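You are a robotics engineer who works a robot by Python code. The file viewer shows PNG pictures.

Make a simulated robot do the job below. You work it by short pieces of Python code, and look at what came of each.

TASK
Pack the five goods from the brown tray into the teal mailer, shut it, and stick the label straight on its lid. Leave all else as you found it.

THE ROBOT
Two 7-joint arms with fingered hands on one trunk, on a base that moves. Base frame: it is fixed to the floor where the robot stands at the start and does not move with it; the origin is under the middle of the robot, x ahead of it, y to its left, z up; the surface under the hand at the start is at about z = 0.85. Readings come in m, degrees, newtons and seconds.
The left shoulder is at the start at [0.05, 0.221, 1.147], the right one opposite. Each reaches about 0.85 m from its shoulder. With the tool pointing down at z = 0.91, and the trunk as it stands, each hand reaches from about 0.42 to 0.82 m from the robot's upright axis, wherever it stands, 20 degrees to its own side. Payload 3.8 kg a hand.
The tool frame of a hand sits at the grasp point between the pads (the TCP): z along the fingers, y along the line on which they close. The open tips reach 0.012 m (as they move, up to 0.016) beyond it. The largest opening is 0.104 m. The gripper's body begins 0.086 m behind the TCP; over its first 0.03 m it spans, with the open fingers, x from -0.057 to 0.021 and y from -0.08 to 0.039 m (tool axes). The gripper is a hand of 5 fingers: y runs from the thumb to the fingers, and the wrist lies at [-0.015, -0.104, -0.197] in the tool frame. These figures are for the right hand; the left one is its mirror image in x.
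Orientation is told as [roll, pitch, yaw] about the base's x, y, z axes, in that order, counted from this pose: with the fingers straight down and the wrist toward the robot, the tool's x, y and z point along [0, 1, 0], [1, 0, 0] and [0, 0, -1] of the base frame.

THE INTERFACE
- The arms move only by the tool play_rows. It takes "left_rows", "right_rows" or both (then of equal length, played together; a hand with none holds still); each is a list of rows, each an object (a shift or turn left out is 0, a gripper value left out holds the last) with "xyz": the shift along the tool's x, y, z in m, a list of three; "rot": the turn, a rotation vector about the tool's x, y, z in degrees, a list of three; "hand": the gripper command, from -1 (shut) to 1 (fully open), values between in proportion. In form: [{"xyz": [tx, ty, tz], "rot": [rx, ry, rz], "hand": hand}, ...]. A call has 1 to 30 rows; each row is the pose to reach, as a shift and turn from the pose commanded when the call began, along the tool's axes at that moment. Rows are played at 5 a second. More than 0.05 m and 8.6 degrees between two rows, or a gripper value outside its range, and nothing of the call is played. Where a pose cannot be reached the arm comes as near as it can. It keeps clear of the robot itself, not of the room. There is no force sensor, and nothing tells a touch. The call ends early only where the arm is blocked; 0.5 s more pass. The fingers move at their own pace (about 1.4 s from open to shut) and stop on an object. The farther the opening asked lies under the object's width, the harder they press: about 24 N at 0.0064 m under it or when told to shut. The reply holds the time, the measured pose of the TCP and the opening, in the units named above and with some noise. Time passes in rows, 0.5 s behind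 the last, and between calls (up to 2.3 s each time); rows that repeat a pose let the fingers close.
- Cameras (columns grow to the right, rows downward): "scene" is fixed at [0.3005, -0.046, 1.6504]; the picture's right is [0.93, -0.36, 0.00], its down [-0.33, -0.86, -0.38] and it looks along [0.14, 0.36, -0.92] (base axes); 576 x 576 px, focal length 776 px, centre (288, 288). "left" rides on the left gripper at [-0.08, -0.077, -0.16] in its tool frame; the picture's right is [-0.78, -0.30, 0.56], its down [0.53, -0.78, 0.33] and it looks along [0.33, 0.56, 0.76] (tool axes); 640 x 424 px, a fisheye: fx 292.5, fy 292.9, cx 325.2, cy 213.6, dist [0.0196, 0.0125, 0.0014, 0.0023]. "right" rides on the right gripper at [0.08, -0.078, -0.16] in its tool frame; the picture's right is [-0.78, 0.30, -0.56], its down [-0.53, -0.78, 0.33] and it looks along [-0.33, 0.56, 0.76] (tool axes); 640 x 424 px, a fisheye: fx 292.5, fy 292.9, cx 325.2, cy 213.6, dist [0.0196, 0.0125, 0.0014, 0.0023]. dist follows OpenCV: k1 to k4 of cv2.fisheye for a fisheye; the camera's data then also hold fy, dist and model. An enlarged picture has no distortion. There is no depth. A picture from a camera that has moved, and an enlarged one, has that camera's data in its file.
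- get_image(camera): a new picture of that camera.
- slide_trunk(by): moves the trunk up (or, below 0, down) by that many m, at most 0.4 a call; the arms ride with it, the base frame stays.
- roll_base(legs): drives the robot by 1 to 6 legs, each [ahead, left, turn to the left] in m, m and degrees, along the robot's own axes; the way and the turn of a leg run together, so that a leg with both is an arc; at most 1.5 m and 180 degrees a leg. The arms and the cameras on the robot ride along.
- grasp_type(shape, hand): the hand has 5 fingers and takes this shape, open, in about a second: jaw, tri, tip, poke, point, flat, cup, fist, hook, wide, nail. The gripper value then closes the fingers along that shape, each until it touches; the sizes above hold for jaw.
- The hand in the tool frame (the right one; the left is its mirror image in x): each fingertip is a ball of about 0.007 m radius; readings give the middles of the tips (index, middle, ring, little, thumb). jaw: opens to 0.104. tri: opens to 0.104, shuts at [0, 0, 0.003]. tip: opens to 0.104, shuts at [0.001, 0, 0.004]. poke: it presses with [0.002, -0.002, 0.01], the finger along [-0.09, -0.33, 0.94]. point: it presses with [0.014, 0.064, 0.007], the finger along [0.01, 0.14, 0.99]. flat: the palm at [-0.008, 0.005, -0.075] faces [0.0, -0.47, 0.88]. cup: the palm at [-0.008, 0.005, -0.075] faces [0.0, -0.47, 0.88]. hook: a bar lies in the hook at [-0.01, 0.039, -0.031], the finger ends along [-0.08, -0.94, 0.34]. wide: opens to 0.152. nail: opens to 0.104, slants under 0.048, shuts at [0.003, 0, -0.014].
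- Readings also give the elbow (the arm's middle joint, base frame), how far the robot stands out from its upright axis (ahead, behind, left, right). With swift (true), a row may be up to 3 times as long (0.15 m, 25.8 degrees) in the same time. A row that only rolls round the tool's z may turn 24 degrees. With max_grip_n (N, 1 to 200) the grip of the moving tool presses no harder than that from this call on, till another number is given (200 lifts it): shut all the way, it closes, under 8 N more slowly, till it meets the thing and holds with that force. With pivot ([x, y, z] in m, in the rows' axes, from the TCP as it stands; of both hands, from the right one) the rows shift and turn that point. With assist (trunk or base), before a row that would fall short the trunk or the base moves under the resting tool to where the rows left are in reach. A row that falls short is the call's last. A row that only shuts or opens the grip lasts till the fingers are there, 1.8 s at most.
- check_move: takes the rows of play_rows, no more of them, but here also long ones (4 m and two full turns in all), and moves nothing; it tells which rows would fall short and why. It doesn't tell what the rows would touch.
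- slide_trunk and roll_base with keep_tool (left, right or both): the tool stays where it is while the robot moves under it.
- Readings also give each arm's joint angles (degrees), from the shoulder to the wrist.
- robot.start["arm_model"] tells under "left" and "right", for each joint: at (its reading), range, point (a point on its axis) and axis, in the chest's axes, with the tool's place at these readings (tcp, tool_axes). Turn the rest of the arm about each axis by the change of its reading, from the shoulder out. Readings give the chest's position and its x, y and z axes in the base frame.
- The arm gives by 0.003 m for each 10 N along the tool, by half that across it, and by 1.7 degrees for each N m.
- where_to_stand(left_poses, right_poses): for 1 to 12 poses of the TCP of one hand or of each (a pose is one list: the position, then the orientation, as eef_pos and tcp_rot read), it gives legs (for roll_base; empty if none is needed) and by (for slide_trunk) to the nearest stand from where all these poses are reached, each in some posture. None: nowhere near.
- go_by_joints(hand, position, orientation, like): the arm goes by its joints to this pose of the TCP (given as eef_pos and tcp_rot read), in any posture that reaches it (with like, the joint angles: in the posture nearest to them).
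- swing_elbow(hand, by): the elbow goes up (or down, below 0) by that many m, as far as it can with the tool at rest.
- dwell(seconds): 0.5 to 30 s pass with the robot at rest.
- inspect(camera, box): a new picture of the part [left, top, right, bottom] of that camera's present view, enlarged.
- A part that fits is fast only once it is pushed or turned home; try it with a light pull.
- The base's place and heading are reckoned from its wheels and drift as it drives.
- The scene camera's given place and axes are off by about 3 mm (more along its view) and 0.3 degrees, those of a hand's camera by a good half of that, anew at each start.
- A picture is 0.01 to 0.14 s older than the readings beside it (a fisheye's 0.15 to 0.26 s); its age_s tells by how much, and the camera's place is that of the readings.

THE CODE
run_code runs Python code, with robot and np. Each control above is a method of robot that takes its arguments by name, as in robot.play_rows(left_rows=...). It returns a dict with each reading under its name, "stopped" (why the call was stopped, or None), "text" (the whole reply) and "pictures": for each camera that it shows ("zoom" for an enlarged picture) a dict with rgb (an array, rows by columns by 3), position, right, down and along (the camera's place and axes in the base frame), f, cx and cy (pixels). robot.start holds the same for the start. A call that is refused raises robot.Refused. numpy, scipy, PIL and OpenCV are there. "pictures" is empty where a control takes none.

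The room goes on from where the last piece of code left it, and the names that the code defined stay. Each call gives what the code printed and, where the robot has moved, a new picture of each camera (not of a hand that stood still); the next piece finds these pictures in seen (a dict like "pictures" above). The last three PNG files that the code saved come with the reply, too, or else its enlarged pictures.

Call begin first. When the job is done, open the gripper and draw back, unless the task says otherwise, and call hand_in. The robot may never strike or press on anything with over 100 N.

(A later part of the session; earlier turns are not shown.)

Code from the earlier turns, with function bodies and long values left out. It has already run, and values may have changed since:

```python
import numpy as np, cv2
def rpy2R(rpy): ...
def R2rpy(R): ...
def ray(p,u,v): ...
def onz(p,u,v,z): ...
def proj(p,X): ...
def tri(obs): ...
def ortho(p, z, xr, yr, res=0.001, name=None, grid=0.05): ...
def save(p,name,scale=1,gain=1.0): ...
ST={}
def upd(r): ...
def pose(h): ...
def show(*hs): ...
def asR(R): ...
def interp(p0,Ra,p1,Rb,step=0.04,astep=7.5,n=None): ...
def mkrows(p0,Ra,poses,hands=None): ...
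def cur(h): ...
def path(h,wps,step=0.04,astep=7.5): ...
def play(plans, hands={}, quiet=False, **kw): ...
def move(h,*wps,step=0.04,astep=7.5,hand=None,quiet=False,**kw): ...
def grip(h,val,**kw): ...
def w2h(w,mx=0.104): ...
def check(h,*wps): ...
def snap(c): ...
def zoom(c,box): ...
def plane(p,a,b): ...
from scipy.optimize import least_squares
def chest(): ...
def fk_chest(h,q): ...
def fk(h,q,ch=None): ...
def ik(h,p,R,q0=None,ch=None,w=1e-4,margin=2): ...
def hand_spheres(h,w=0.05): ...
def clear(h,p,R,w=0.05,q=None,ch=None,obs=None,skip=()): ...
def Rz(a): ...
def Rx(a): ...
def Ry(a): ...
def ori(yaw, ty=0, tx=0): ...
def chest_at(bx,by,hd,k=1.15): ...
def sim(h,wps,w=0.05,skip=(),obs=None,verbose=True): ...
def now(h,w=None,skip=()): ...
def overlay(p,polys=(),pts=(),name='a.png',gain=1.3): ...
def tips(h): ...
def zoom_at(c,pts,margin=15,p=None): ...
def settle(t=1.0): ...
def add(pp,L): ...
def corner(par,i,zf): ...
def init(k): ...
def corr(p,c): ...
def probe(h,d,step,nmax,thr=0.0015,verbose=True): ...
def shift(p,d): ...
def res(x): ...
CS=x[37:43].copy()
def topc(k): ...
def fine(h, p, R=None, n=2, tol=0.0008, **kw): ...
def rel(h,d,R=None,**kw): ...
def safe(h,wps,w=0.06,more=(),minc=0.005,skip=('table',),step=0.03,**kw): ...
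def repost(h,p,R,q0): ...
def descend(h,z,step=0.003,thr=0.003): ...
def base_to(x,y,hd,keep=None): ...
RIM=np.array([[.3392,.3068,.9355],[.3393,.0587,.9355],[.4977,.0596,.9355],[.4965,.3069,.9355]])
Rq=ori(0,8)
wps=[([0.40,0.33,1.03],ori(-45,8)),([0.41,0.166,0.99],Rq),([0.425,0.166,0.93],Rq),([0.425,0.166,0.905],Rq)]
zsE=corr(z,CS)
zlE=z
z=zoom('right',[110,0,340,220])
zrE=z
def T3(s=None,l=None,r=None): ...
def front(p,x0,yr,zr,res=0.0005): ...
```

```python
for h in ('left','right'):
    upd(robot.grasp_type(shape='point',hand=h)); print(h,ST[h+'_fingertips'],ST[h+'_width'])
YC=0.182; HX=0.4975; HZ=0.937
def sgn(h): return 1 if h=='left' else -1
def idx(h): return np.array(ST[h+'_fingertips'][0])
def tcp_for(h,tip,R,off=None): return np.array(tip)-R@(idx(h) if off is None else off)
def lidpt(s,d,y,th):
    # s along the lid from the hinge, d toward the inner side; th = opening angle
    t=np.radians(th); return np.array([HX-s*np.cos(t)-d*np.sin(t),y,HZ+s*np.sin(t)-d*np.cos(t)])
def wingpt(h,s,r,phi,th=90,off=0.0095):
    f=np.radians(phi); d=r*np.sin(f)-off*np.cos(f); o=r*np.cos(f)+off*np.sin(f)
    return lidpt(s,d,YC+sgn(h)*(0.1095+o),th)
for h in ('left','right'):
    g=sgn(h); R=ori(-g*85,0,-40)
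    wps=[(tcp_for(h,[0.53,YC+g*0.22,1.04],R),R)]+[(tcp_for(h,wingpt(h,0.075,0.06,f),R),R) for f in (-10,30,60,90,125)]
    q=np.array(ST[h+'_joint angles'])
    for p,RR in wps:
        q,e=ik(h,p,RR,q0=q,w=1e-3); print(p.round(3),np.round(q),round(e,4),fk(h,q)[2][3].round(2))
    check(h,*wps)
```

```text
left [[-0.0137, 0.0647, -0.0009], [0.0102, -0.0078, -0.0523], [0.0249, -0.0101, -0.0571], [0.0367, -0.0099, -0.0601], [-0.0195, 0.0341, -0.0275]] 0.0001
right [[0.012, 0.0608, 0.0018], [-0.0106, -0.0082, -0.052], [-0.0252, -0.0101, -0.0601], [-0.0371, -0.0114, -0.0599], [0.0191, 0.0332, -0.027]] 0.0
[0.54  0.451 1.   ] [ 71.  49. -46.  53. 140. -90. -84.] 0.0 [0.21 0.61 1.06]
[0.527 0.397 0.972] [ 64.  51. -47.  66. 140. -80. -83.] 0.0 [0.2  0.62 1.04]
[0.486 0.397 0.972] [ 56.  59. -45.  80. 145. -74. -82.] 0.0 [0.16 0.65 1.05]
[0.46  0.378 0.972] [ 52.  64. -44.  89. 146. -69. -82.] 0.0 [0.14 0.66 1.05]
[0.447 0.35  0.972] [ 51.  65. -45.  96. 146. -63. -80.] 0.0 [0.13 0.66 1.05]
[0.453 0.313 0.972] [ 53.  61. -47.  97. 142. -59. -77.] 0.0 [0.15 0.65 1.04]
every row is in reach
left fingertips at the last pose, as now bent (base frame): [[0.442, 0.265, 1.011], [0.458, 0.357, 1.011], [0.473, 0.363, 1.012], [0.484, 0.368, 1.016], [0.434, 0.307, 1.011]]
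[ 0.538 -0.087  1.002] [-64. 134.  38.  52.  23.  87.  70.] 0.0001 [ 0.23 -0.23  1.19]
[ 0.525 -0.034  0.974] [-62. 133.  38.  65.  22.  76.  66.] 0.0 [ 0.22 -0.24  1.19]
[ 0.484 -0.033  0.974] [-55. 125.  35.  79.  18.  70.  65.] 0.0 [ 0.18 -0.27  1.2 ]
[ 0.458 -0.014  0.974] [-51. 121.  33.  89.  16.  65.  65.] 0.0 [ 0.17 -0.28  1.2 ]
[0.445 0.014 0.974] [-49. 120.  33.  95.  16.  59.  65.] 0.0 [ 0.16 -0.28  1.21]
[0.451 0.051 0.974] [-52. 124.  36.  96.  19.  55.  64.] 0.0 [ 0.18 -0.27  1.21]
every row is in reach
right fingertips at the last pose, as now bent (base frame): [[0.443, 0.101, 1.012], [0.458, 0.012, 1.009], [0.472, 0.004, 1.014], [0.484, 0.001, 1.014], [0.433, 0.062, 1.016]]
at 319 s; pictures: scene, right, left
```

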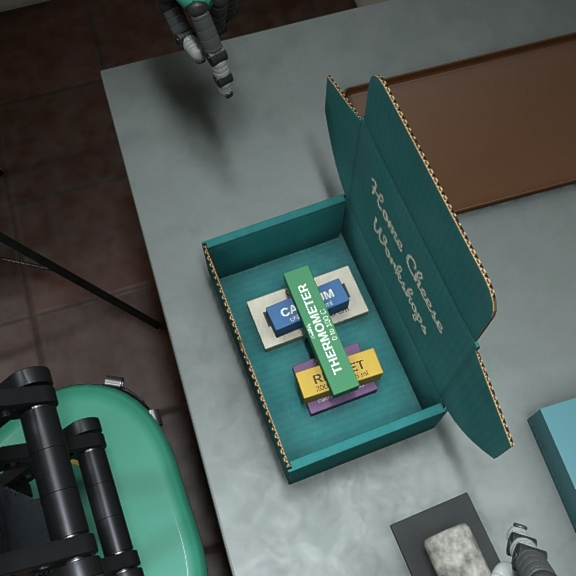

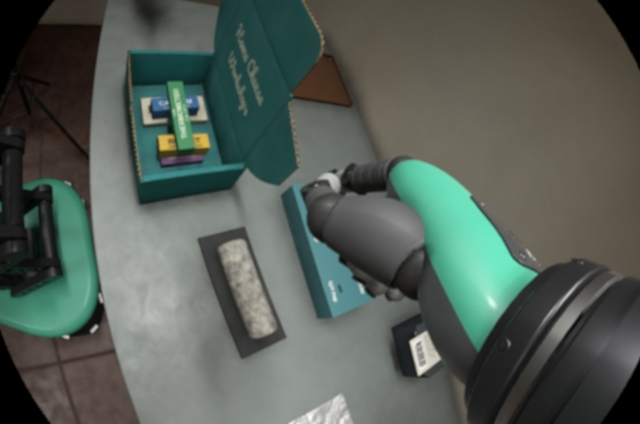

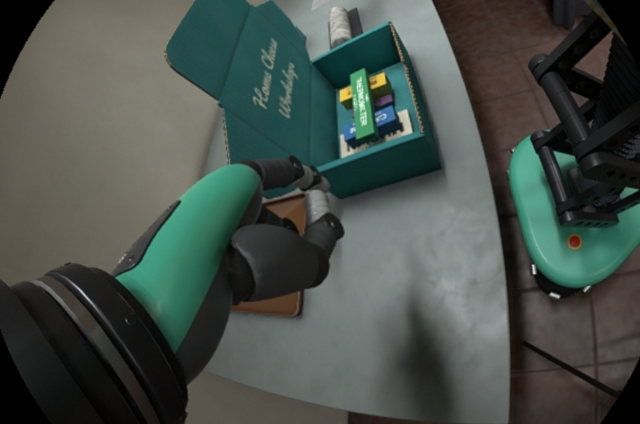

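```python
settle(0.5); print(idx('left'),idx('right'))
RW={h:ori(-sgn(h)*85,0,-40) for h in ('left','right')}
def tipmove(h,*tips_,R=None,step=0.02,**kw):
    R=cur(h)[1] if R is None else R
    r=move(h,*[(tcp_for(h,t,R),R) for t in tips_],step=step,**kw); print('   tip',tips(h)[0]); return r
h='left'
tipmove(h,[0.45,0.42,1.04],R=RW[h],step=0.03)
tipmove(h,[0.53,0.41,1.03],wingpt(h,0.075,0.06,-12))
tipmove(h,*[wingpt(h,0.075,0.06,f) for f in range(-5,41,5)],step=0.008)
def look(gain=1.6,L=None,Rr=None):
    z=zoom('scene',[190,50,530,495]); globals()['zS']=corr(z,CS); save(z,'a.png',gain=gain,scale=1.4)
    if L: z=zoom('left',L); globals()['zL']=z; save(z,'b.png',gain=gain)
    if Rr: z=zoom('right',Rr); globals()['zR']=z; save(z,'c.png',gain=gain)
look(Rr=[110,0,340,220]); now('left')
```

```text
[-0.0141  0.0622 -0.0003] [0.012  0.0589 0.002 ]
  left at [0.4592 0.4678 0.9987] [  0.2 -40.3 -85.1] err [-0.7 -0.7 -1.1] mm 0.3 deg w 0.0958
   tip [0.4492 0.4195 1.0391]
  left at [0.5273 0.396  0.9713] [  0.  -39.7 -85. ] err [-1.9 -0.7 -0.5] mm 0.3 deg w 0.0958
   tip [0.5174 0.3473 1.0113]
  left at [0.4748 0.3917 0.972 ] [  0.2 -39.9 -84.9] err [-1.3 -0.4  0.2] mm 0.3 deg w 0.0958
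   tip [0.465  0.3431 1.0121]
clear left [('wingL', (0.0, 24)), ('lid', (0.039, 27)), ('wL', (0.072, 21))] q [58.5, 63.1, -50.0, 83.9, 148.5, -70.8, -84.1] elb [0.1464, 0.6551, 1.0575]
at 326 s; pictures: scene, left, a.png, c.png
```

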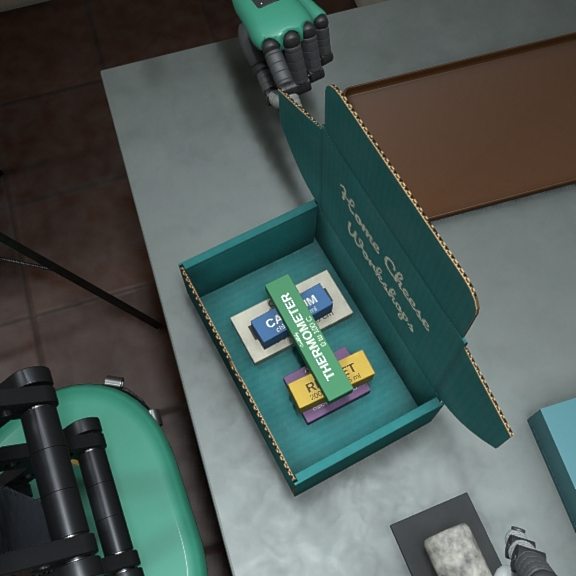

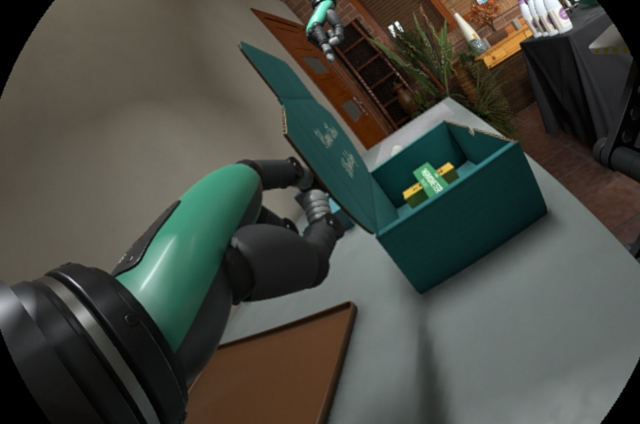

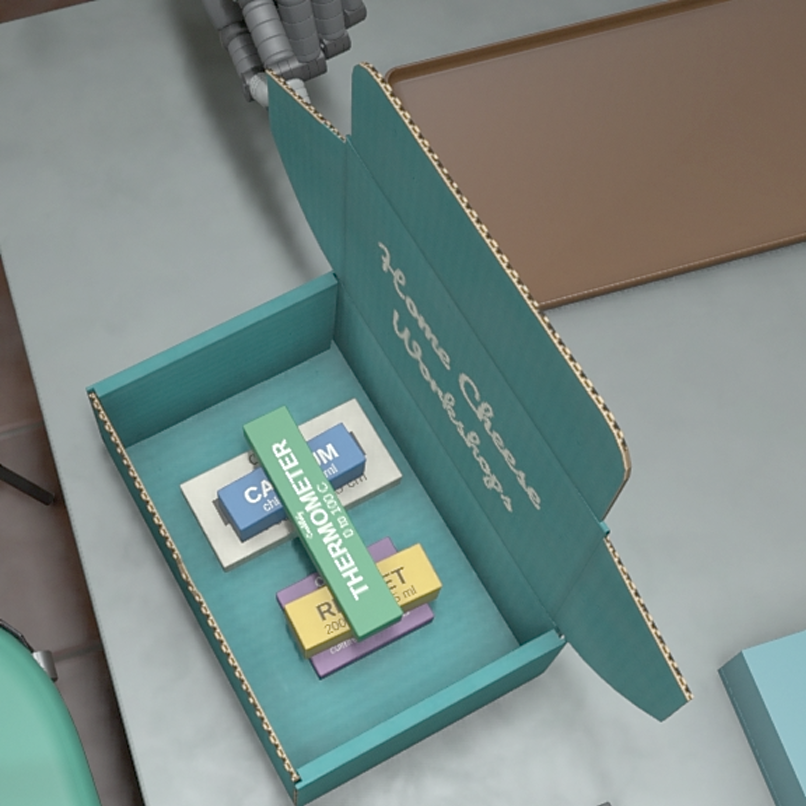

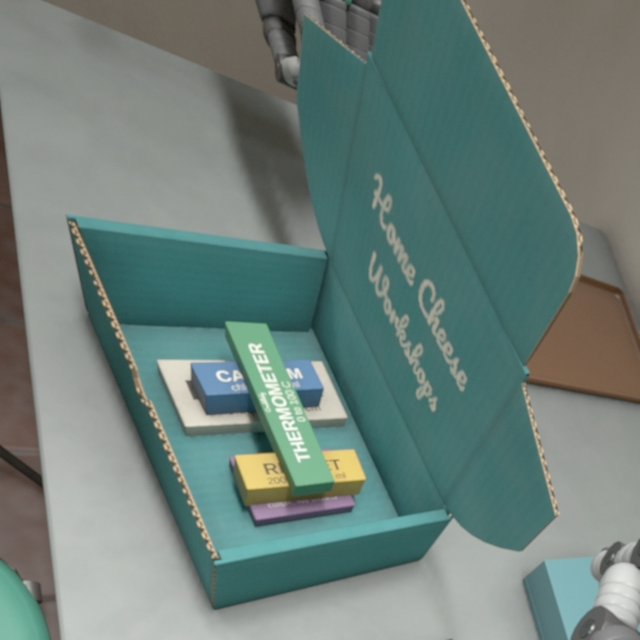

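```python
tipmove('left',[0.485,0.35,1.012],[0.49,0.41,1.02],step=0.01); settle()
look(Rr=[110,0,340,220])
```

```text
left at [0.499  0.4588 0.9788] [  0.3 -39.9 -85. ] err [-0.9  0.3 -1. ] mm 0.3 deg w 0.0
   tip [0.4894 0.4091 1.0193]
at 329 s; pictures: scene, left, a.png, c.png
```

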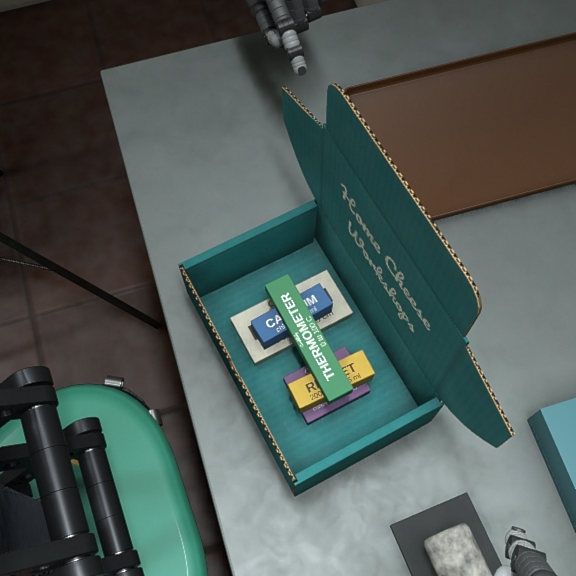

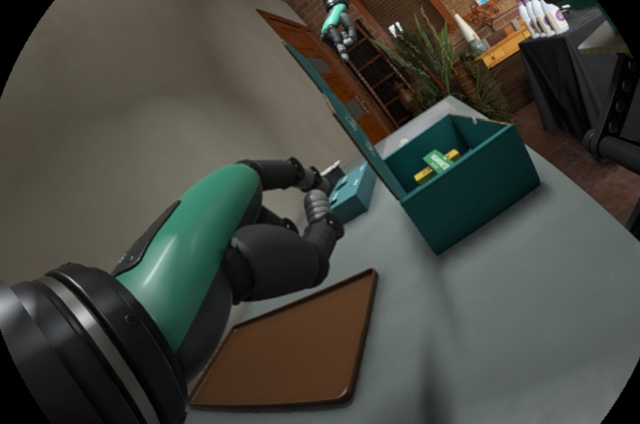

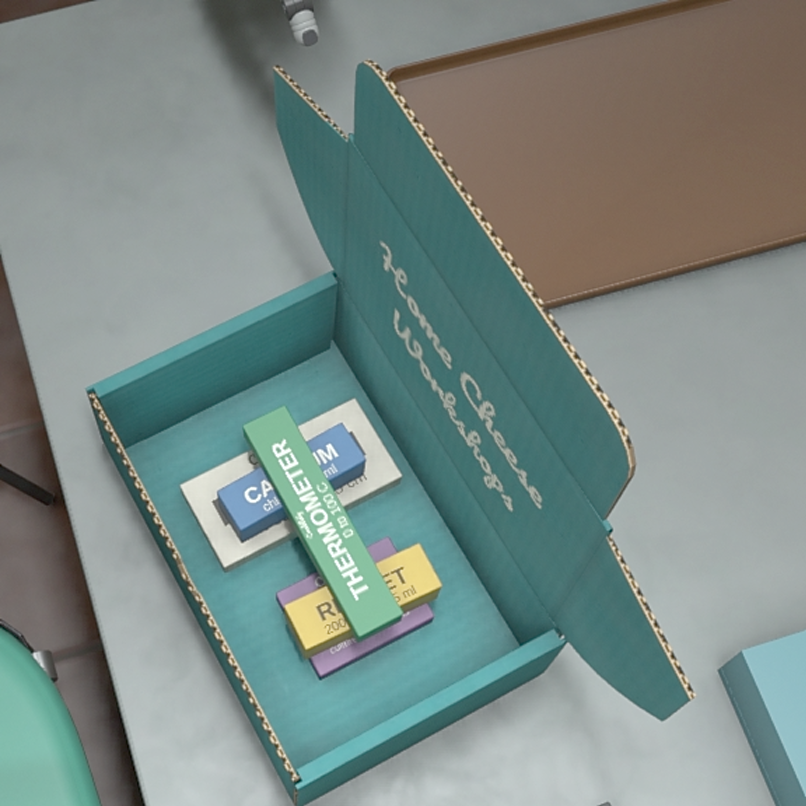

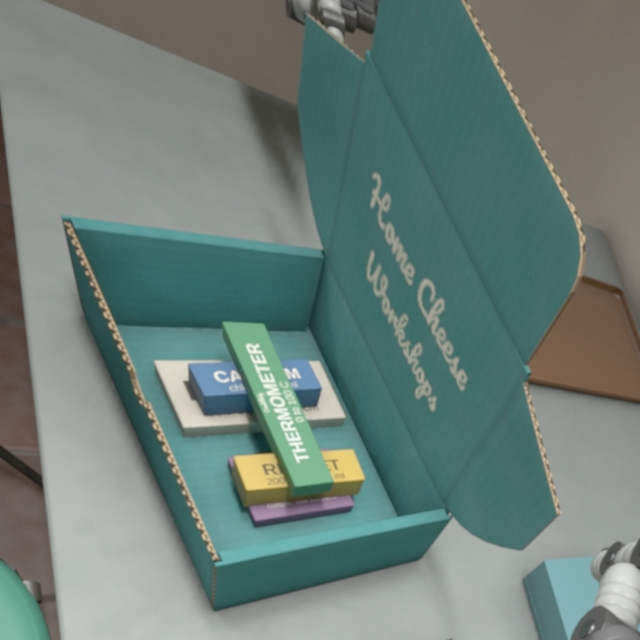

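```python
BL_=np.array([[-.079,.124],[-.079,-.124],[.079,-.124],[.079,.124]])
BOX=np.array([0.4183,0.183,0.0])
def fitbox(p,uv,k=1.4,idxs=(0,1,2,3),z=.9355,set_=True):
    P=np.array([onz(p,u/k,v/k,z)[:2] for u,v in uv]); L=BL_[list(idxs)]
    f=lambda x:((L@Rz(x[2])[:2,:2].T+x[:2])-P).ravel()
    s=least_squares(f,BOX); print('box',s.x,'res mm',np.round(s.fun*1000,1))
    if set_: BOX[:]=s.x
    return s.x
def bw(v): return Rz(BOX[2])@np.array([v[0],v[1],0.])+[BOX[0],BOX[1],v[2]]
def wb(X): return Rz(-BOX[2])@(np.array(X)-[BOX[0],BOX[1],0])
def lidpt(s,d,y,th):
    t=np.radians(th); return bw([0.078-s*np.cos(t)-d*np.sin(t),y,HZ+s*np.sin(t)-d*np.cos(t)])
def wingpt(h,s,r,phi,th=90,off=0.0095):
    f=np.radians(phi); d=r*np.sin(f)-off*np.cos(f); o=r*np.cos(f)+off*np.sin(f)
    return lidpt(s,d,sgn(h)*(0.1095+o),th)
def wingpoly(h,phi,th): return np.array([wingpt(h,s,r,phi,th,0) for s,r in ((.003,0),(.003,.012),(.015,.035),(.04,.06),(.067,.076),(.121,.076),(.146,0))])
def flappt(t,y,psi,th,off=0):
    f=np.radians(psi); return lidpt(0.154+t*np.cos(f)+off*np.sin(f),t*np.sin(f)-off*np.cos(f),y,th)
def model(th,fl,fr,psi):
    return [np.array([bw([x,y,.9355]) for x,y in BL_]),np.array([lidpt(s,0,y,th) for s,y in ((0,.11),(0,-.11),(.154,-.11),(.154,.11))]),wingpoly('left',fl,th),wingpoly('right',fr,th),
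      np.array([flappt(t,y,psi,th) for t,y in ((0,.102),(.06,.102),(.076,.086),(.076,-.086),(.06,-.102),(0,-.102))])]
def ov(p,m,name,scale=1,gain=1.6,pts=()):
    im=overlay(p,m,pts,None,gain); save(im,name,scale=scale)
fitbox(zS,[(87,389),(298,797),(565,641),(333,271)])
ov(zS,model(90,0,0,0),'a.png',1.4); ov(zR,model(90,0,0,0),'b.png')
upd(robot.grasp_type(shape='tri',hand='right')); show('right')
Rh=ori(90+BOX[2]); ph=bw([-0.045,-0.1195,0.925])
wps=[([0.39,-0.05,1.08],ori(70)),(ph+[0,0,0.06],Rh),(ph,Rh)]
sim('right',wps,0.03,skip=['table','wR']); check('right',*wps)
```

```text
box [0.4035 0.1781 7.4414] res mm [-1.1 -0.7  1.1  2.6 -0.  -1.3  0.  -0.6]
right [0.4112, -0.1186, 1.1493] [-0.1, -0.2, 44.2] w 0.0961 q [-4.7, 106.0, 38.1, 105.5, -56.0, 72.7, 161.8] elb [0.0578, -0.3083, 1.2323]
t 329.8 base [-0.0355, 0.1858, -0.6] trunk [-0.22, 0.236] stopped None
sim right min (0.011, 'wF', 20, array([0.374, 0.054, 0.925]), np.float64(0.0)) maxerr 0.0 qend [-46. 126.  45. 114. -40.  49. 111.] elb [ 0.178 -0.261  1.235]
every row is in reach
right fingertips at the last pose, as now bent (base frame): [[0.36, 0.108, 0.921], [0.377, 0.113, 0.921], [0.401, 0.051, 0.98], [0.412, 0.051, 0.988], [0.383, -0.002, 0.923]]
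at 330 s; pictures: scene, right, a.png, b.png
```

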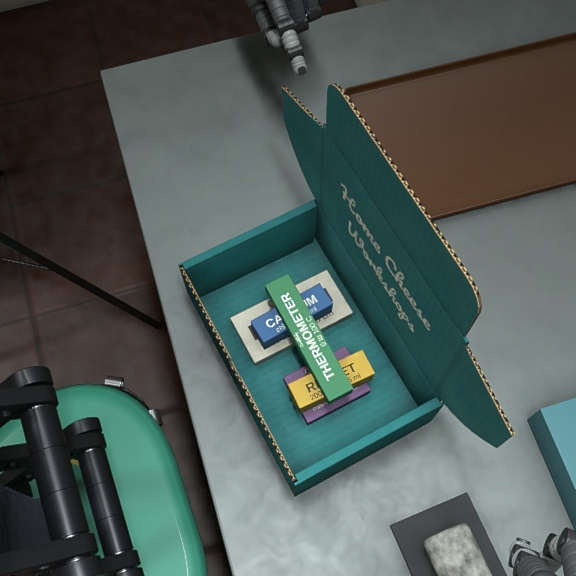

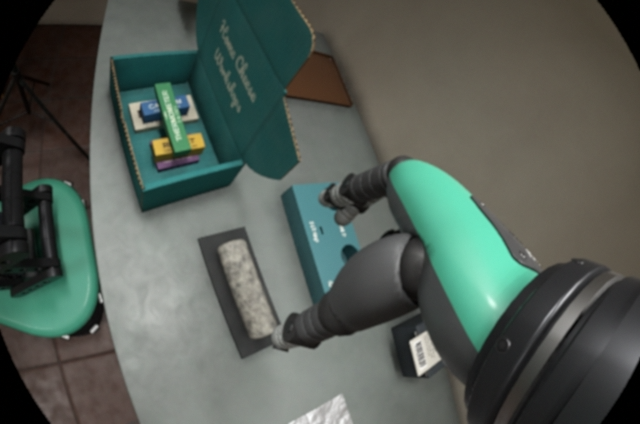

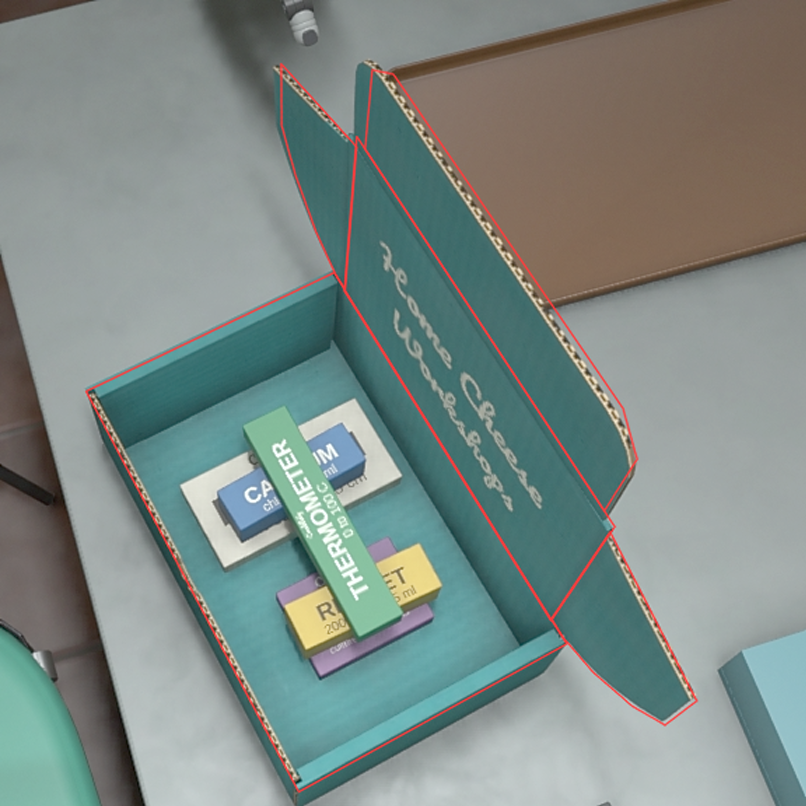

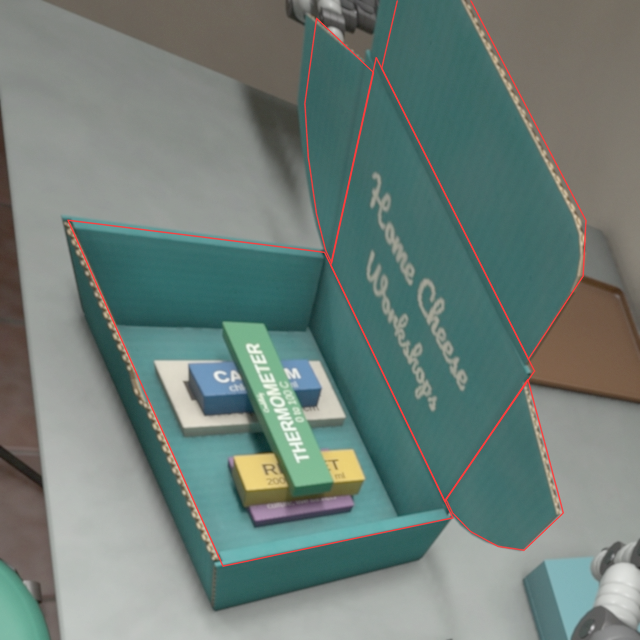

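```python
upd(robot.grasp_type(shape='jaw',hand='right'))
ph=bw([-0.03,-0.1195,0.920])
move('right',([0.39,-0.05,1.08],ori(70)),hand=w2h(0.035),step=0.03)
move('right',(ph+[0,0,0.07],Rh),(ph+[0,0,0.035],Rh),step=0.02); settle()
T=tips('right'); print([wb(t).round(4) for t in T]); show('right')
z=zoom('right',[230,150,450,370]); zR=z; ov(z,model(90,0,0,0),'c.png',pts=T)
z=zoom('scene',[250,350,470,540]); ov(corr(z,CS),model(90,0,0,0),'a.png',pts=T)
```

```text
right at [ 0.3907 -0.0491  1.0793] [-0.4 -0.4 70.2] err [ 0.7  0.9 -0.7] mm 0.6 deg w 0.0348
  right at [0.3909 0.0575 0.9541] [-0.2  0.  97.1] err [ 1.6  1.8 -0.9] mm 0.4 deg w 0.0356
[array([-0.0341, -0.094 ,  0.9504]), array([-0.0166, -0.094 ,  0.9497]), array([-0.0002, -0.0937,  0.9546]), array([ 0.0135, -0.0895,  0.9671]), array([-0.0286, -0.1437,  0.9513])]
right [0.3907, 0.0573, 0.9544] [-0.2, 0.0, 97.1] w 0.0356 q [-44.8, 127.9, 47.0, 110.2, -36.9, 52.0, 111.6] elb [0.1858, -0.2524, 1.2449]
t 335.7 base [-0.0355, 0.1858, -0.6] trunk [-0.22, 0.236] stopped None
at 336 s; pictures: scene, right, c.png, a.png
```

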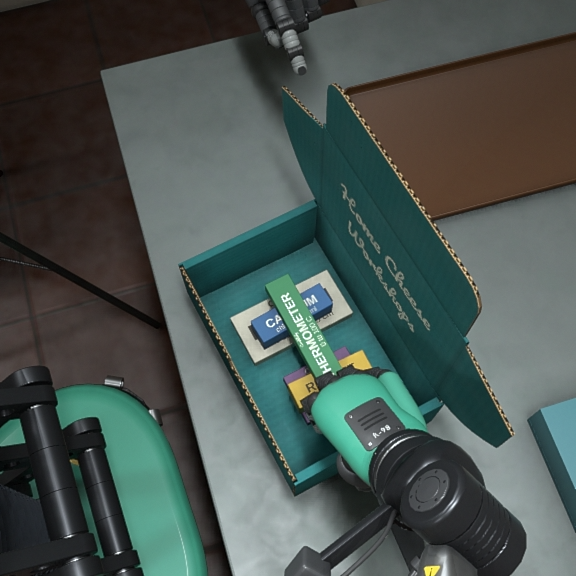

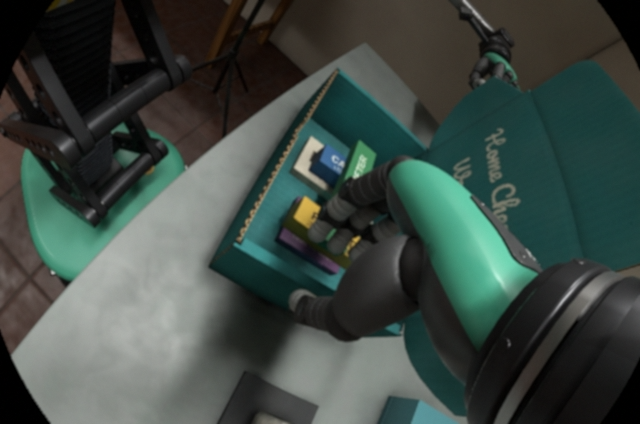

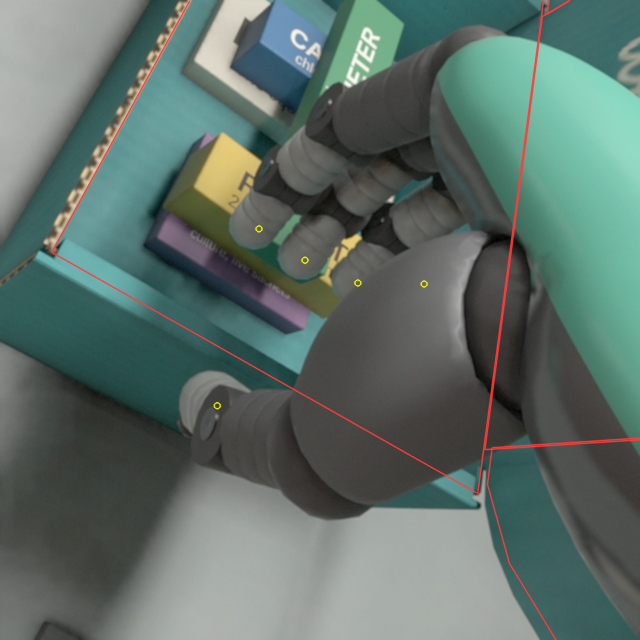

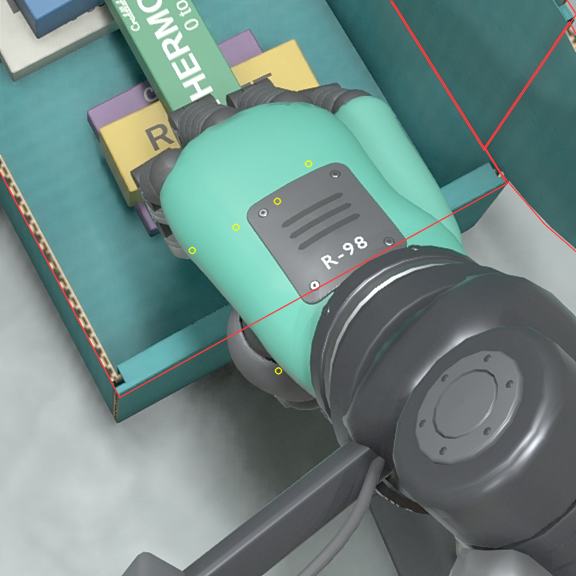

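```python
move('right',(ph+[0,-0.004,0.015],Rh),step=0.01)
descend('right',0.920,step=0.005,thr=0.003)
grip('right',-1,max_grip_n=20); print(ST['right_fingertips'])
p,R=cur('right'); loc=wb(p); old=BOX.copy(); BOX[:]=[0.4183,0.183,0]
move('right',(bw(loc),ori(90)),step=0.003,astep=1.0); settle(0.5)
look()
z=zoom('left',[230,30,560,290]); zL=z; ov(z,model(90,0,0,0),'b.png'); ov(zS,model(90,0,0,0),'a.png',1.4)
```

```text
right at [0.3917 0.0537 0.9348] [-0.2  0.  97.1] err [ 2.4  2.  -0.2] mm 0.4 deg w 0.0356
  down at [0.3897 0.0541 0.9219] [np.float64(0.0), np.float64(-0.8), np.float64(1.9)]
  right width 0.0046 None
[[0.0058, 0.0066, 0.0037], [-0.0116, 0.0077, 0.0042], [-0.0273, 0.0077, -0.0006], [-0.0431, 0.0067, -0.0129], [-0.0008, -0.013, 0.002]]
  right at [0.3884 0.0617 0.9203] [-0.2  0.1 90.4] err [0.6 2.2 0.1] mm 0.5 deg w 0.003
at 343 s; pictures: scene, right, b.png, a.png
```

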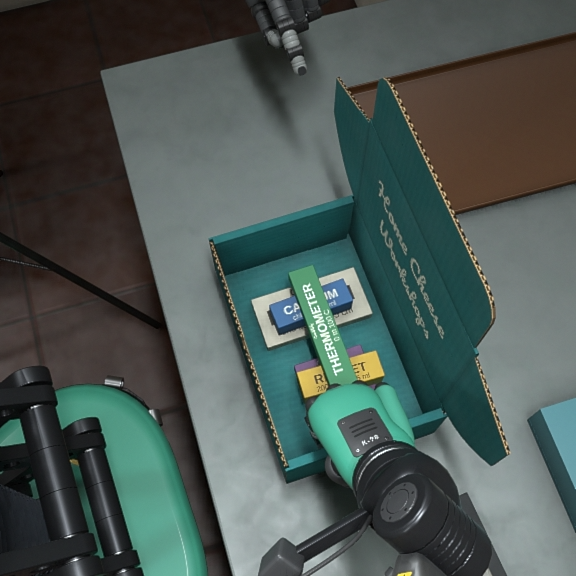

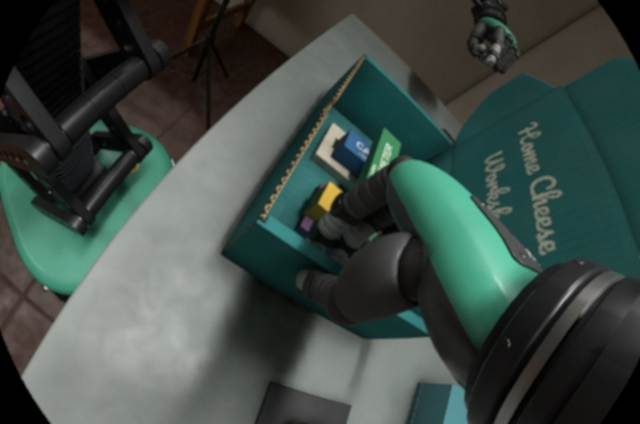

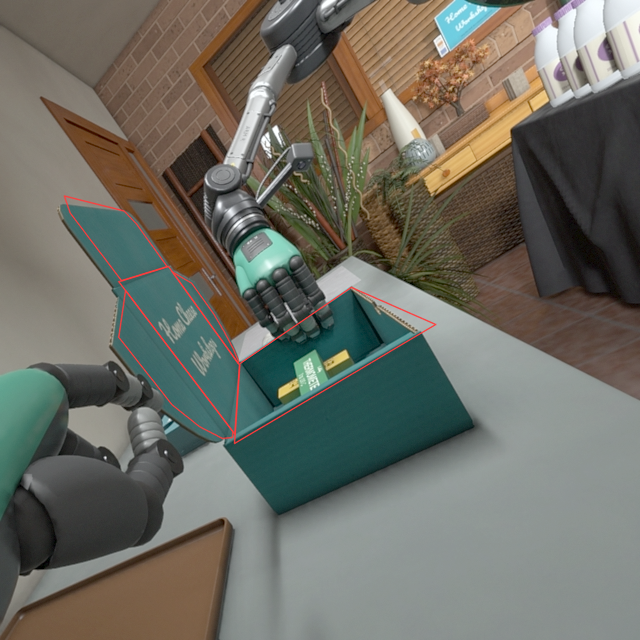

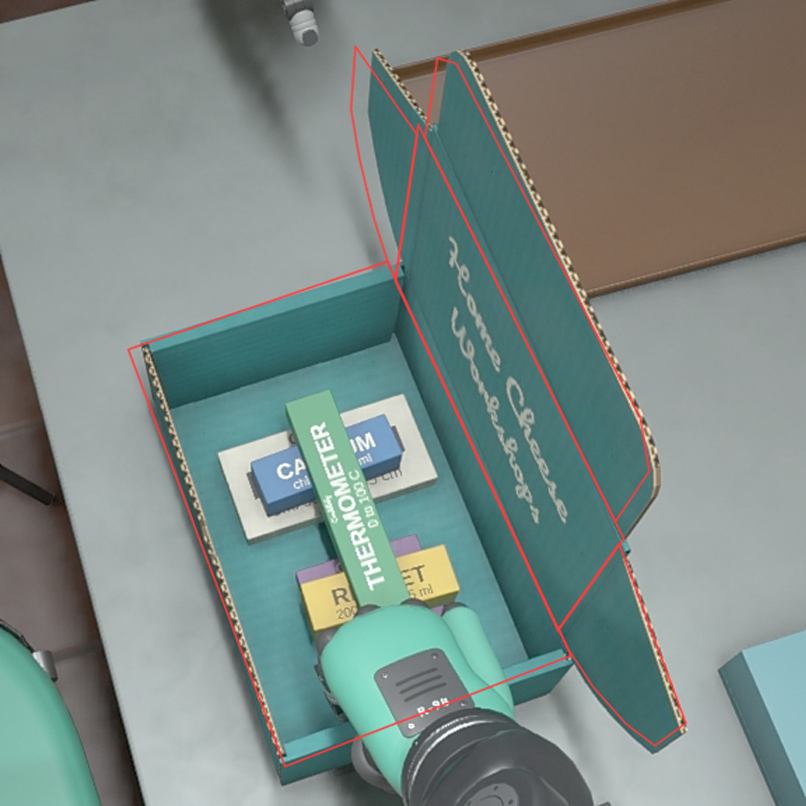

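```python
fitbox(zS,[(140,343),(278,763),(571,663),(404,264)])
rel('right',[0,0,-0.003]); 
h='left'; RW={h:ori(-sgn(h)*85,0,-40) for h in ('left','right')}
tipmove(h,[0.535,0.41,1.015],wingpt(h,0.072,0.062,-12),step=0.015)
tipmove(h,*[wingpt(h,0.072,0.062,f) for f in range(-5,31,5)],step=0.008); settle(0.5)
look(Rr=[330,20,600,260]); ov(zS,model(90,30,0,0),'a.png',1.4)
```

```text
box [ 0.4214  0.1815 -2.3222] res mm [ 0.5  0.7  0.6 -0.6 -0.6 -0.7 -0.5  0.7]
  right at [0.3884 0.0621 0.9199] [-0.4  0.  90.2] err [0.6 2.6 2.7] mm 0.4 deg w 0.003
  left at [0.5365 0.3958 0.968 ] [  0.2 -39.9 -85. ] err [-1.4  0.8 -0.4] mm 0.2 deg w 0.0
   tip [0.5269 0.3461 1.0085]
  left at [0.4928 0.3974 0.9675] [  0.  -39.8 -84.9] err [-0.2  0.8 -0.9] mm 0.2 deg w 0.0957
   tip [0.4845 0.3487 1.0077]
at 348 s; pictures: scene, left, c.png, a.png
```

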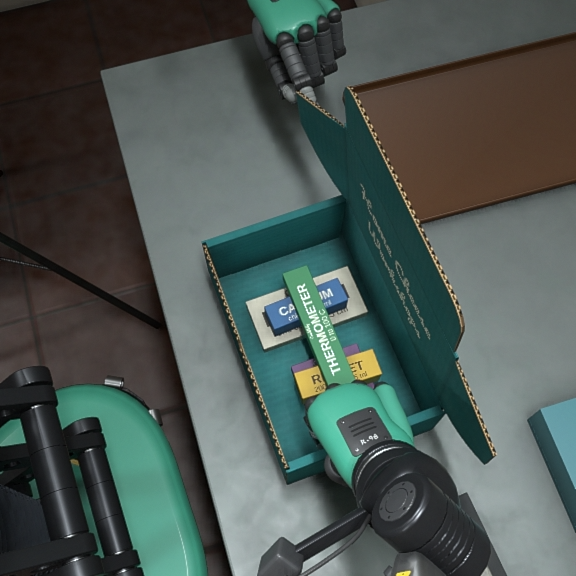

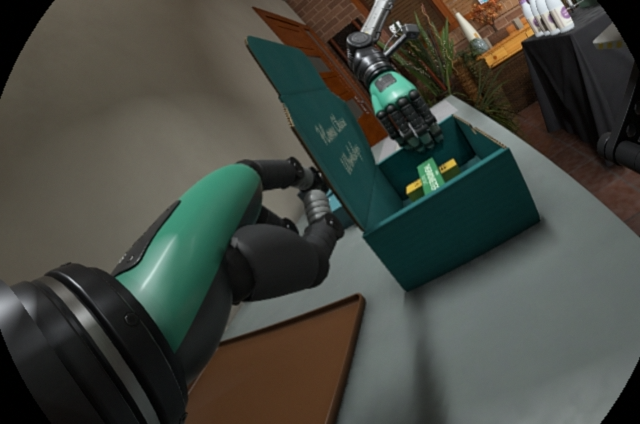

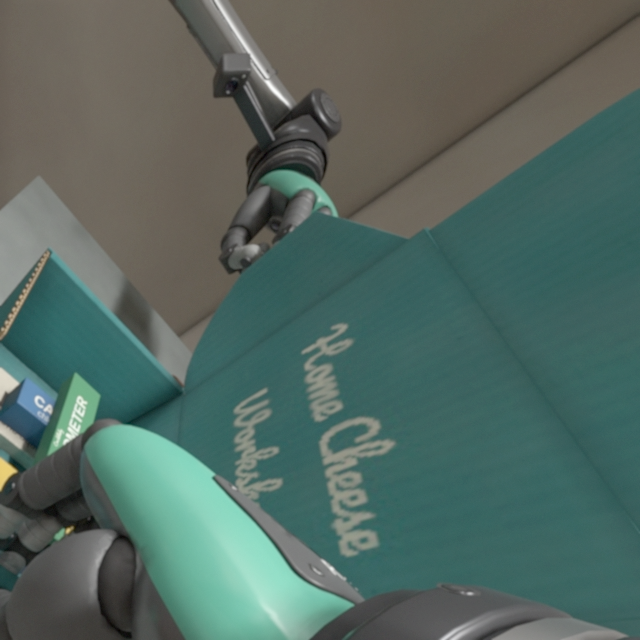

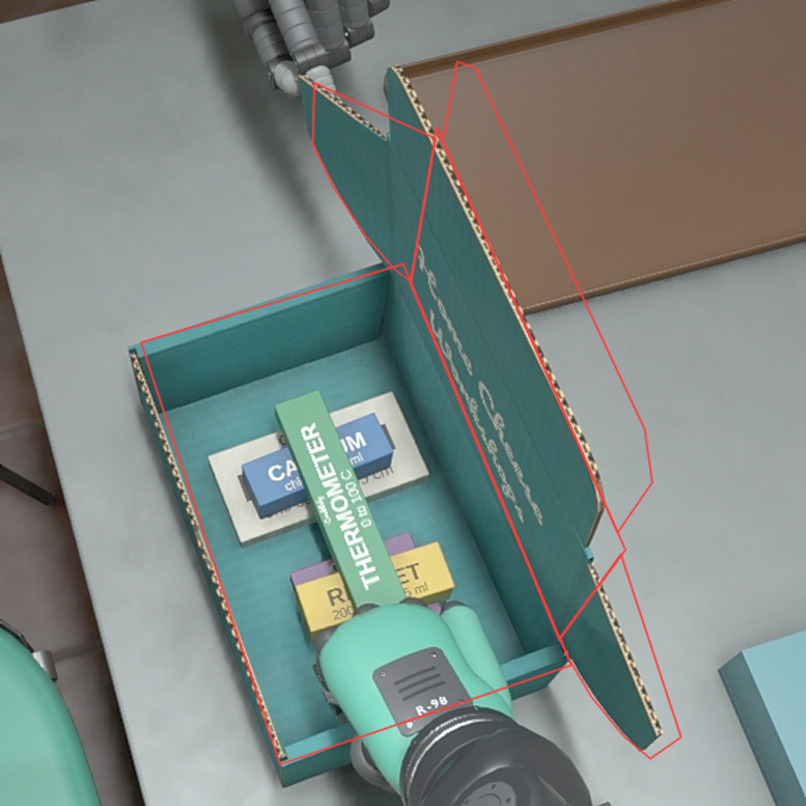

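```python
ANG=dict(th=90.,fl=0.,fr=0.,psi=0.)
def feat(name,A):
    th=A['th']
    return {'TL':lambda:lidpt(.155,0,.1095,th),'TR':lambda:lidpt(.155,0,-.1095,th),
      'wL':lambda:wingpt('left',.121,.076,A['fl'],th,0),'wR':lambda:wingpt('right',.121,.076,A['fr'],th,0),
      'wLlo':lambda:wingpt('left',.067,.076,A['fl'],th,0),'wRlo':lambda:wingpt('right',.067,.076,A['fr'],th,0),
      'fL':lambda:flappt(.076,.083,A['psi'],th),'fR':lambda:flappt(.076,-.083,A['psi'],th)}[name]()
def fitang(obs,keys):
    def f(x):
        A=dict(ANG); A.update(zip(keys,x)); return np.concatenate([proj(p,feat(n,A))*k-[u,v] for p,k,n,u,v in obs])
    s=least_squares(f,[ANG[k] for k in keys]); ANG.update(zip(keys,[float(v) for v in s.x])); print({k:round(v,1) for k,v in ANG.items()},np.round(s.fun))
def M(): return model(ANG['th'],ANG['fl'],ANG['fr'],ANG['psi'])
fitbox(zS,[(129,348),(279,765),(565,654),(389,265)])
fitang([(zS,1.4,'TL',389,134),(zS,1.4,'TR',591,554),(zS,1.4,'wL',298,76),(zS,1.4,'wR',662,735)],['th','fl','fr'])
tipmove(h,*[wingpt(h,0.072,0.062,f,th=85) for f in range(30,71,5)],step=0.008); settle(0.5)
look(Rr=[330,20,600,260]); ov(zS,model(85,70,0,0),'a.png',1.4)
```

```text
box [ 0.4174  0.183  -0.631 ] res mm [-0.3  0.7  0.1 -0.4  0.  -2.3  0.2  2.1]
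{'th': 84.7, 'fl': 18.0, 'fr': -2.0, 'psi': 0.0} [ 3.  0. -3. -2. -1. -1. -0. -1.]
  left at [0.4449 0.3726 0.964 ] [ -0.  -40.  -84.7] err [-1.3  0.7  0.3] mm 0.3 deg w 0.0957
   tip [0.4354 0.3238 1.0035]
at 351 s; pictures: scene, left, c.png, a.png
```

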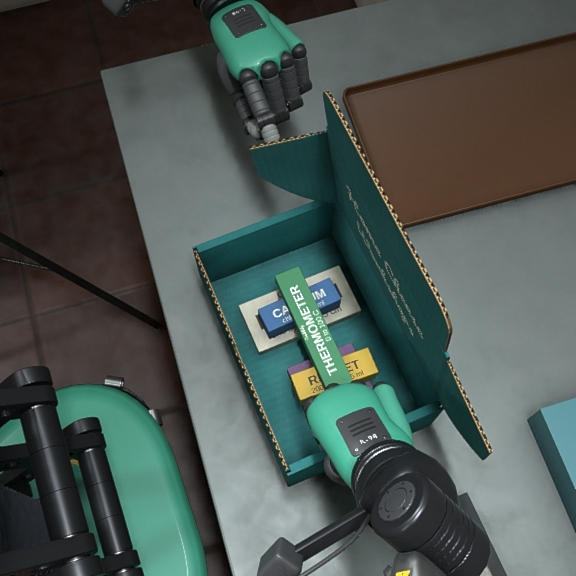

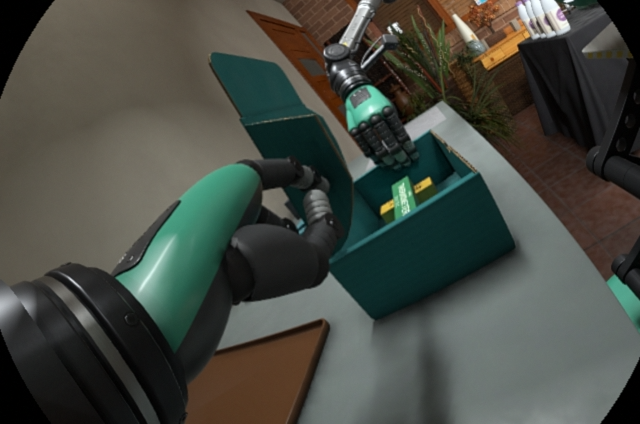

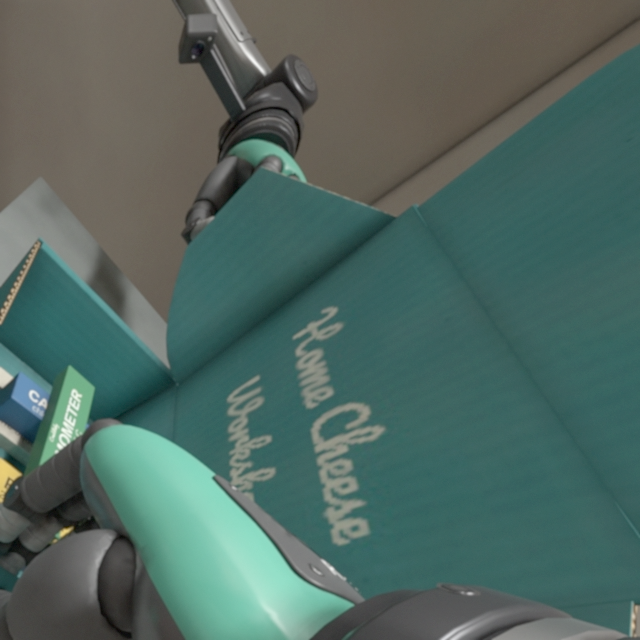

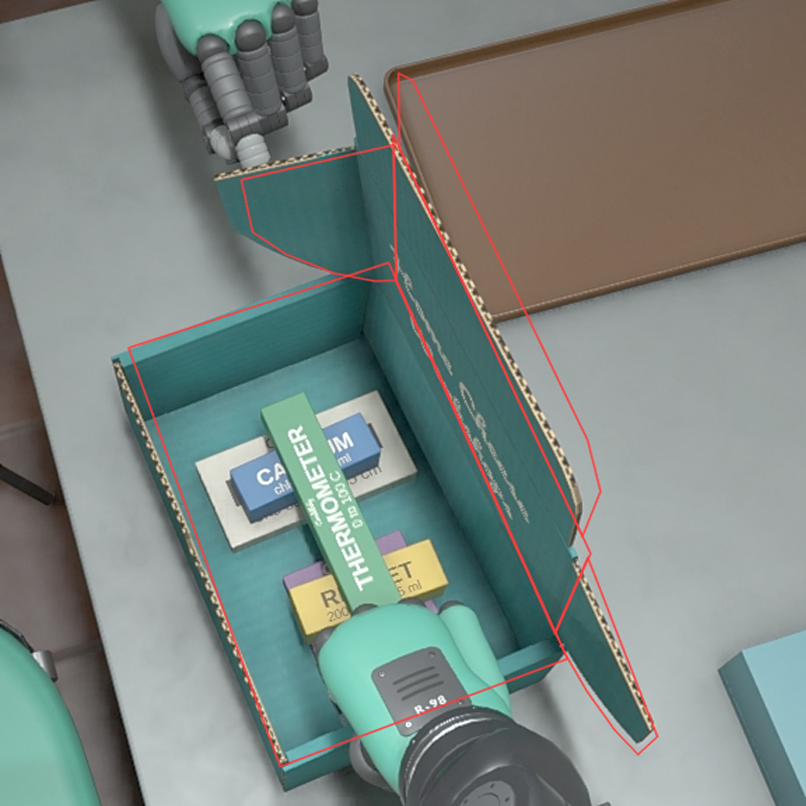

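```python
fitbox(zS,[(112,358),(282,767),(563,648),(366,268)])
ANG['fl']=60
fitang([(zS,1.4,'TL',357,148),(zS,1.4,'TR',576,554),(zS,1.4,'wL',215,177),(zS,1.4,'wR',655,733)],['th','fl','fr'])
th=ANG['th']
tipmove(h,*[wingpt(h,0.075,0.058,f,th=th) for f in range(70,119,4)],step=0.008); settle(1.0)
z=zoom('scene',[190,50,530,495]); ov(corr(z,CS),model(th,118,0,0),'b.png',1.4)
tipmove(h,*[wingpt(h,0.075,0.058,f,th=th) for f in range(110,49,-10)],step=0.012); settle(1.0)
look(Rr=[330,20,600,260]); ov(zS,model(th,90,0,0),'a.png',1.4)
```

```text
box [0.4117 0.1835 2.0263] res mm [-0.8 -0.  -0.8 -2.  -0.3 -1.3  2.   3.3]
{'th': 82.9, 'fl': 63.4, 'fr': -1.1, 'psi': 0.0} [ 1. -8. -4. -5. -4. -0. -2. -5.]
  left at [0.4301 0.3237 0.965 ] [  0.2 -39.8 -85.1] err [-1.7  0.4 -0.1] mm 0.3 deg w 0.0957
   tip [0.4202 0.2748 1.0043]
  left at [0.445  0.3891 0.9674] [  0.2 -39.8 -85. ] err [-1.8  1.8  0.2] mm 0.3 deg w 0.0957
   tip [0.4352 0.3402 1.0067]
at 358 s; pictures: scene, left, b.png, c.png, a.png
```

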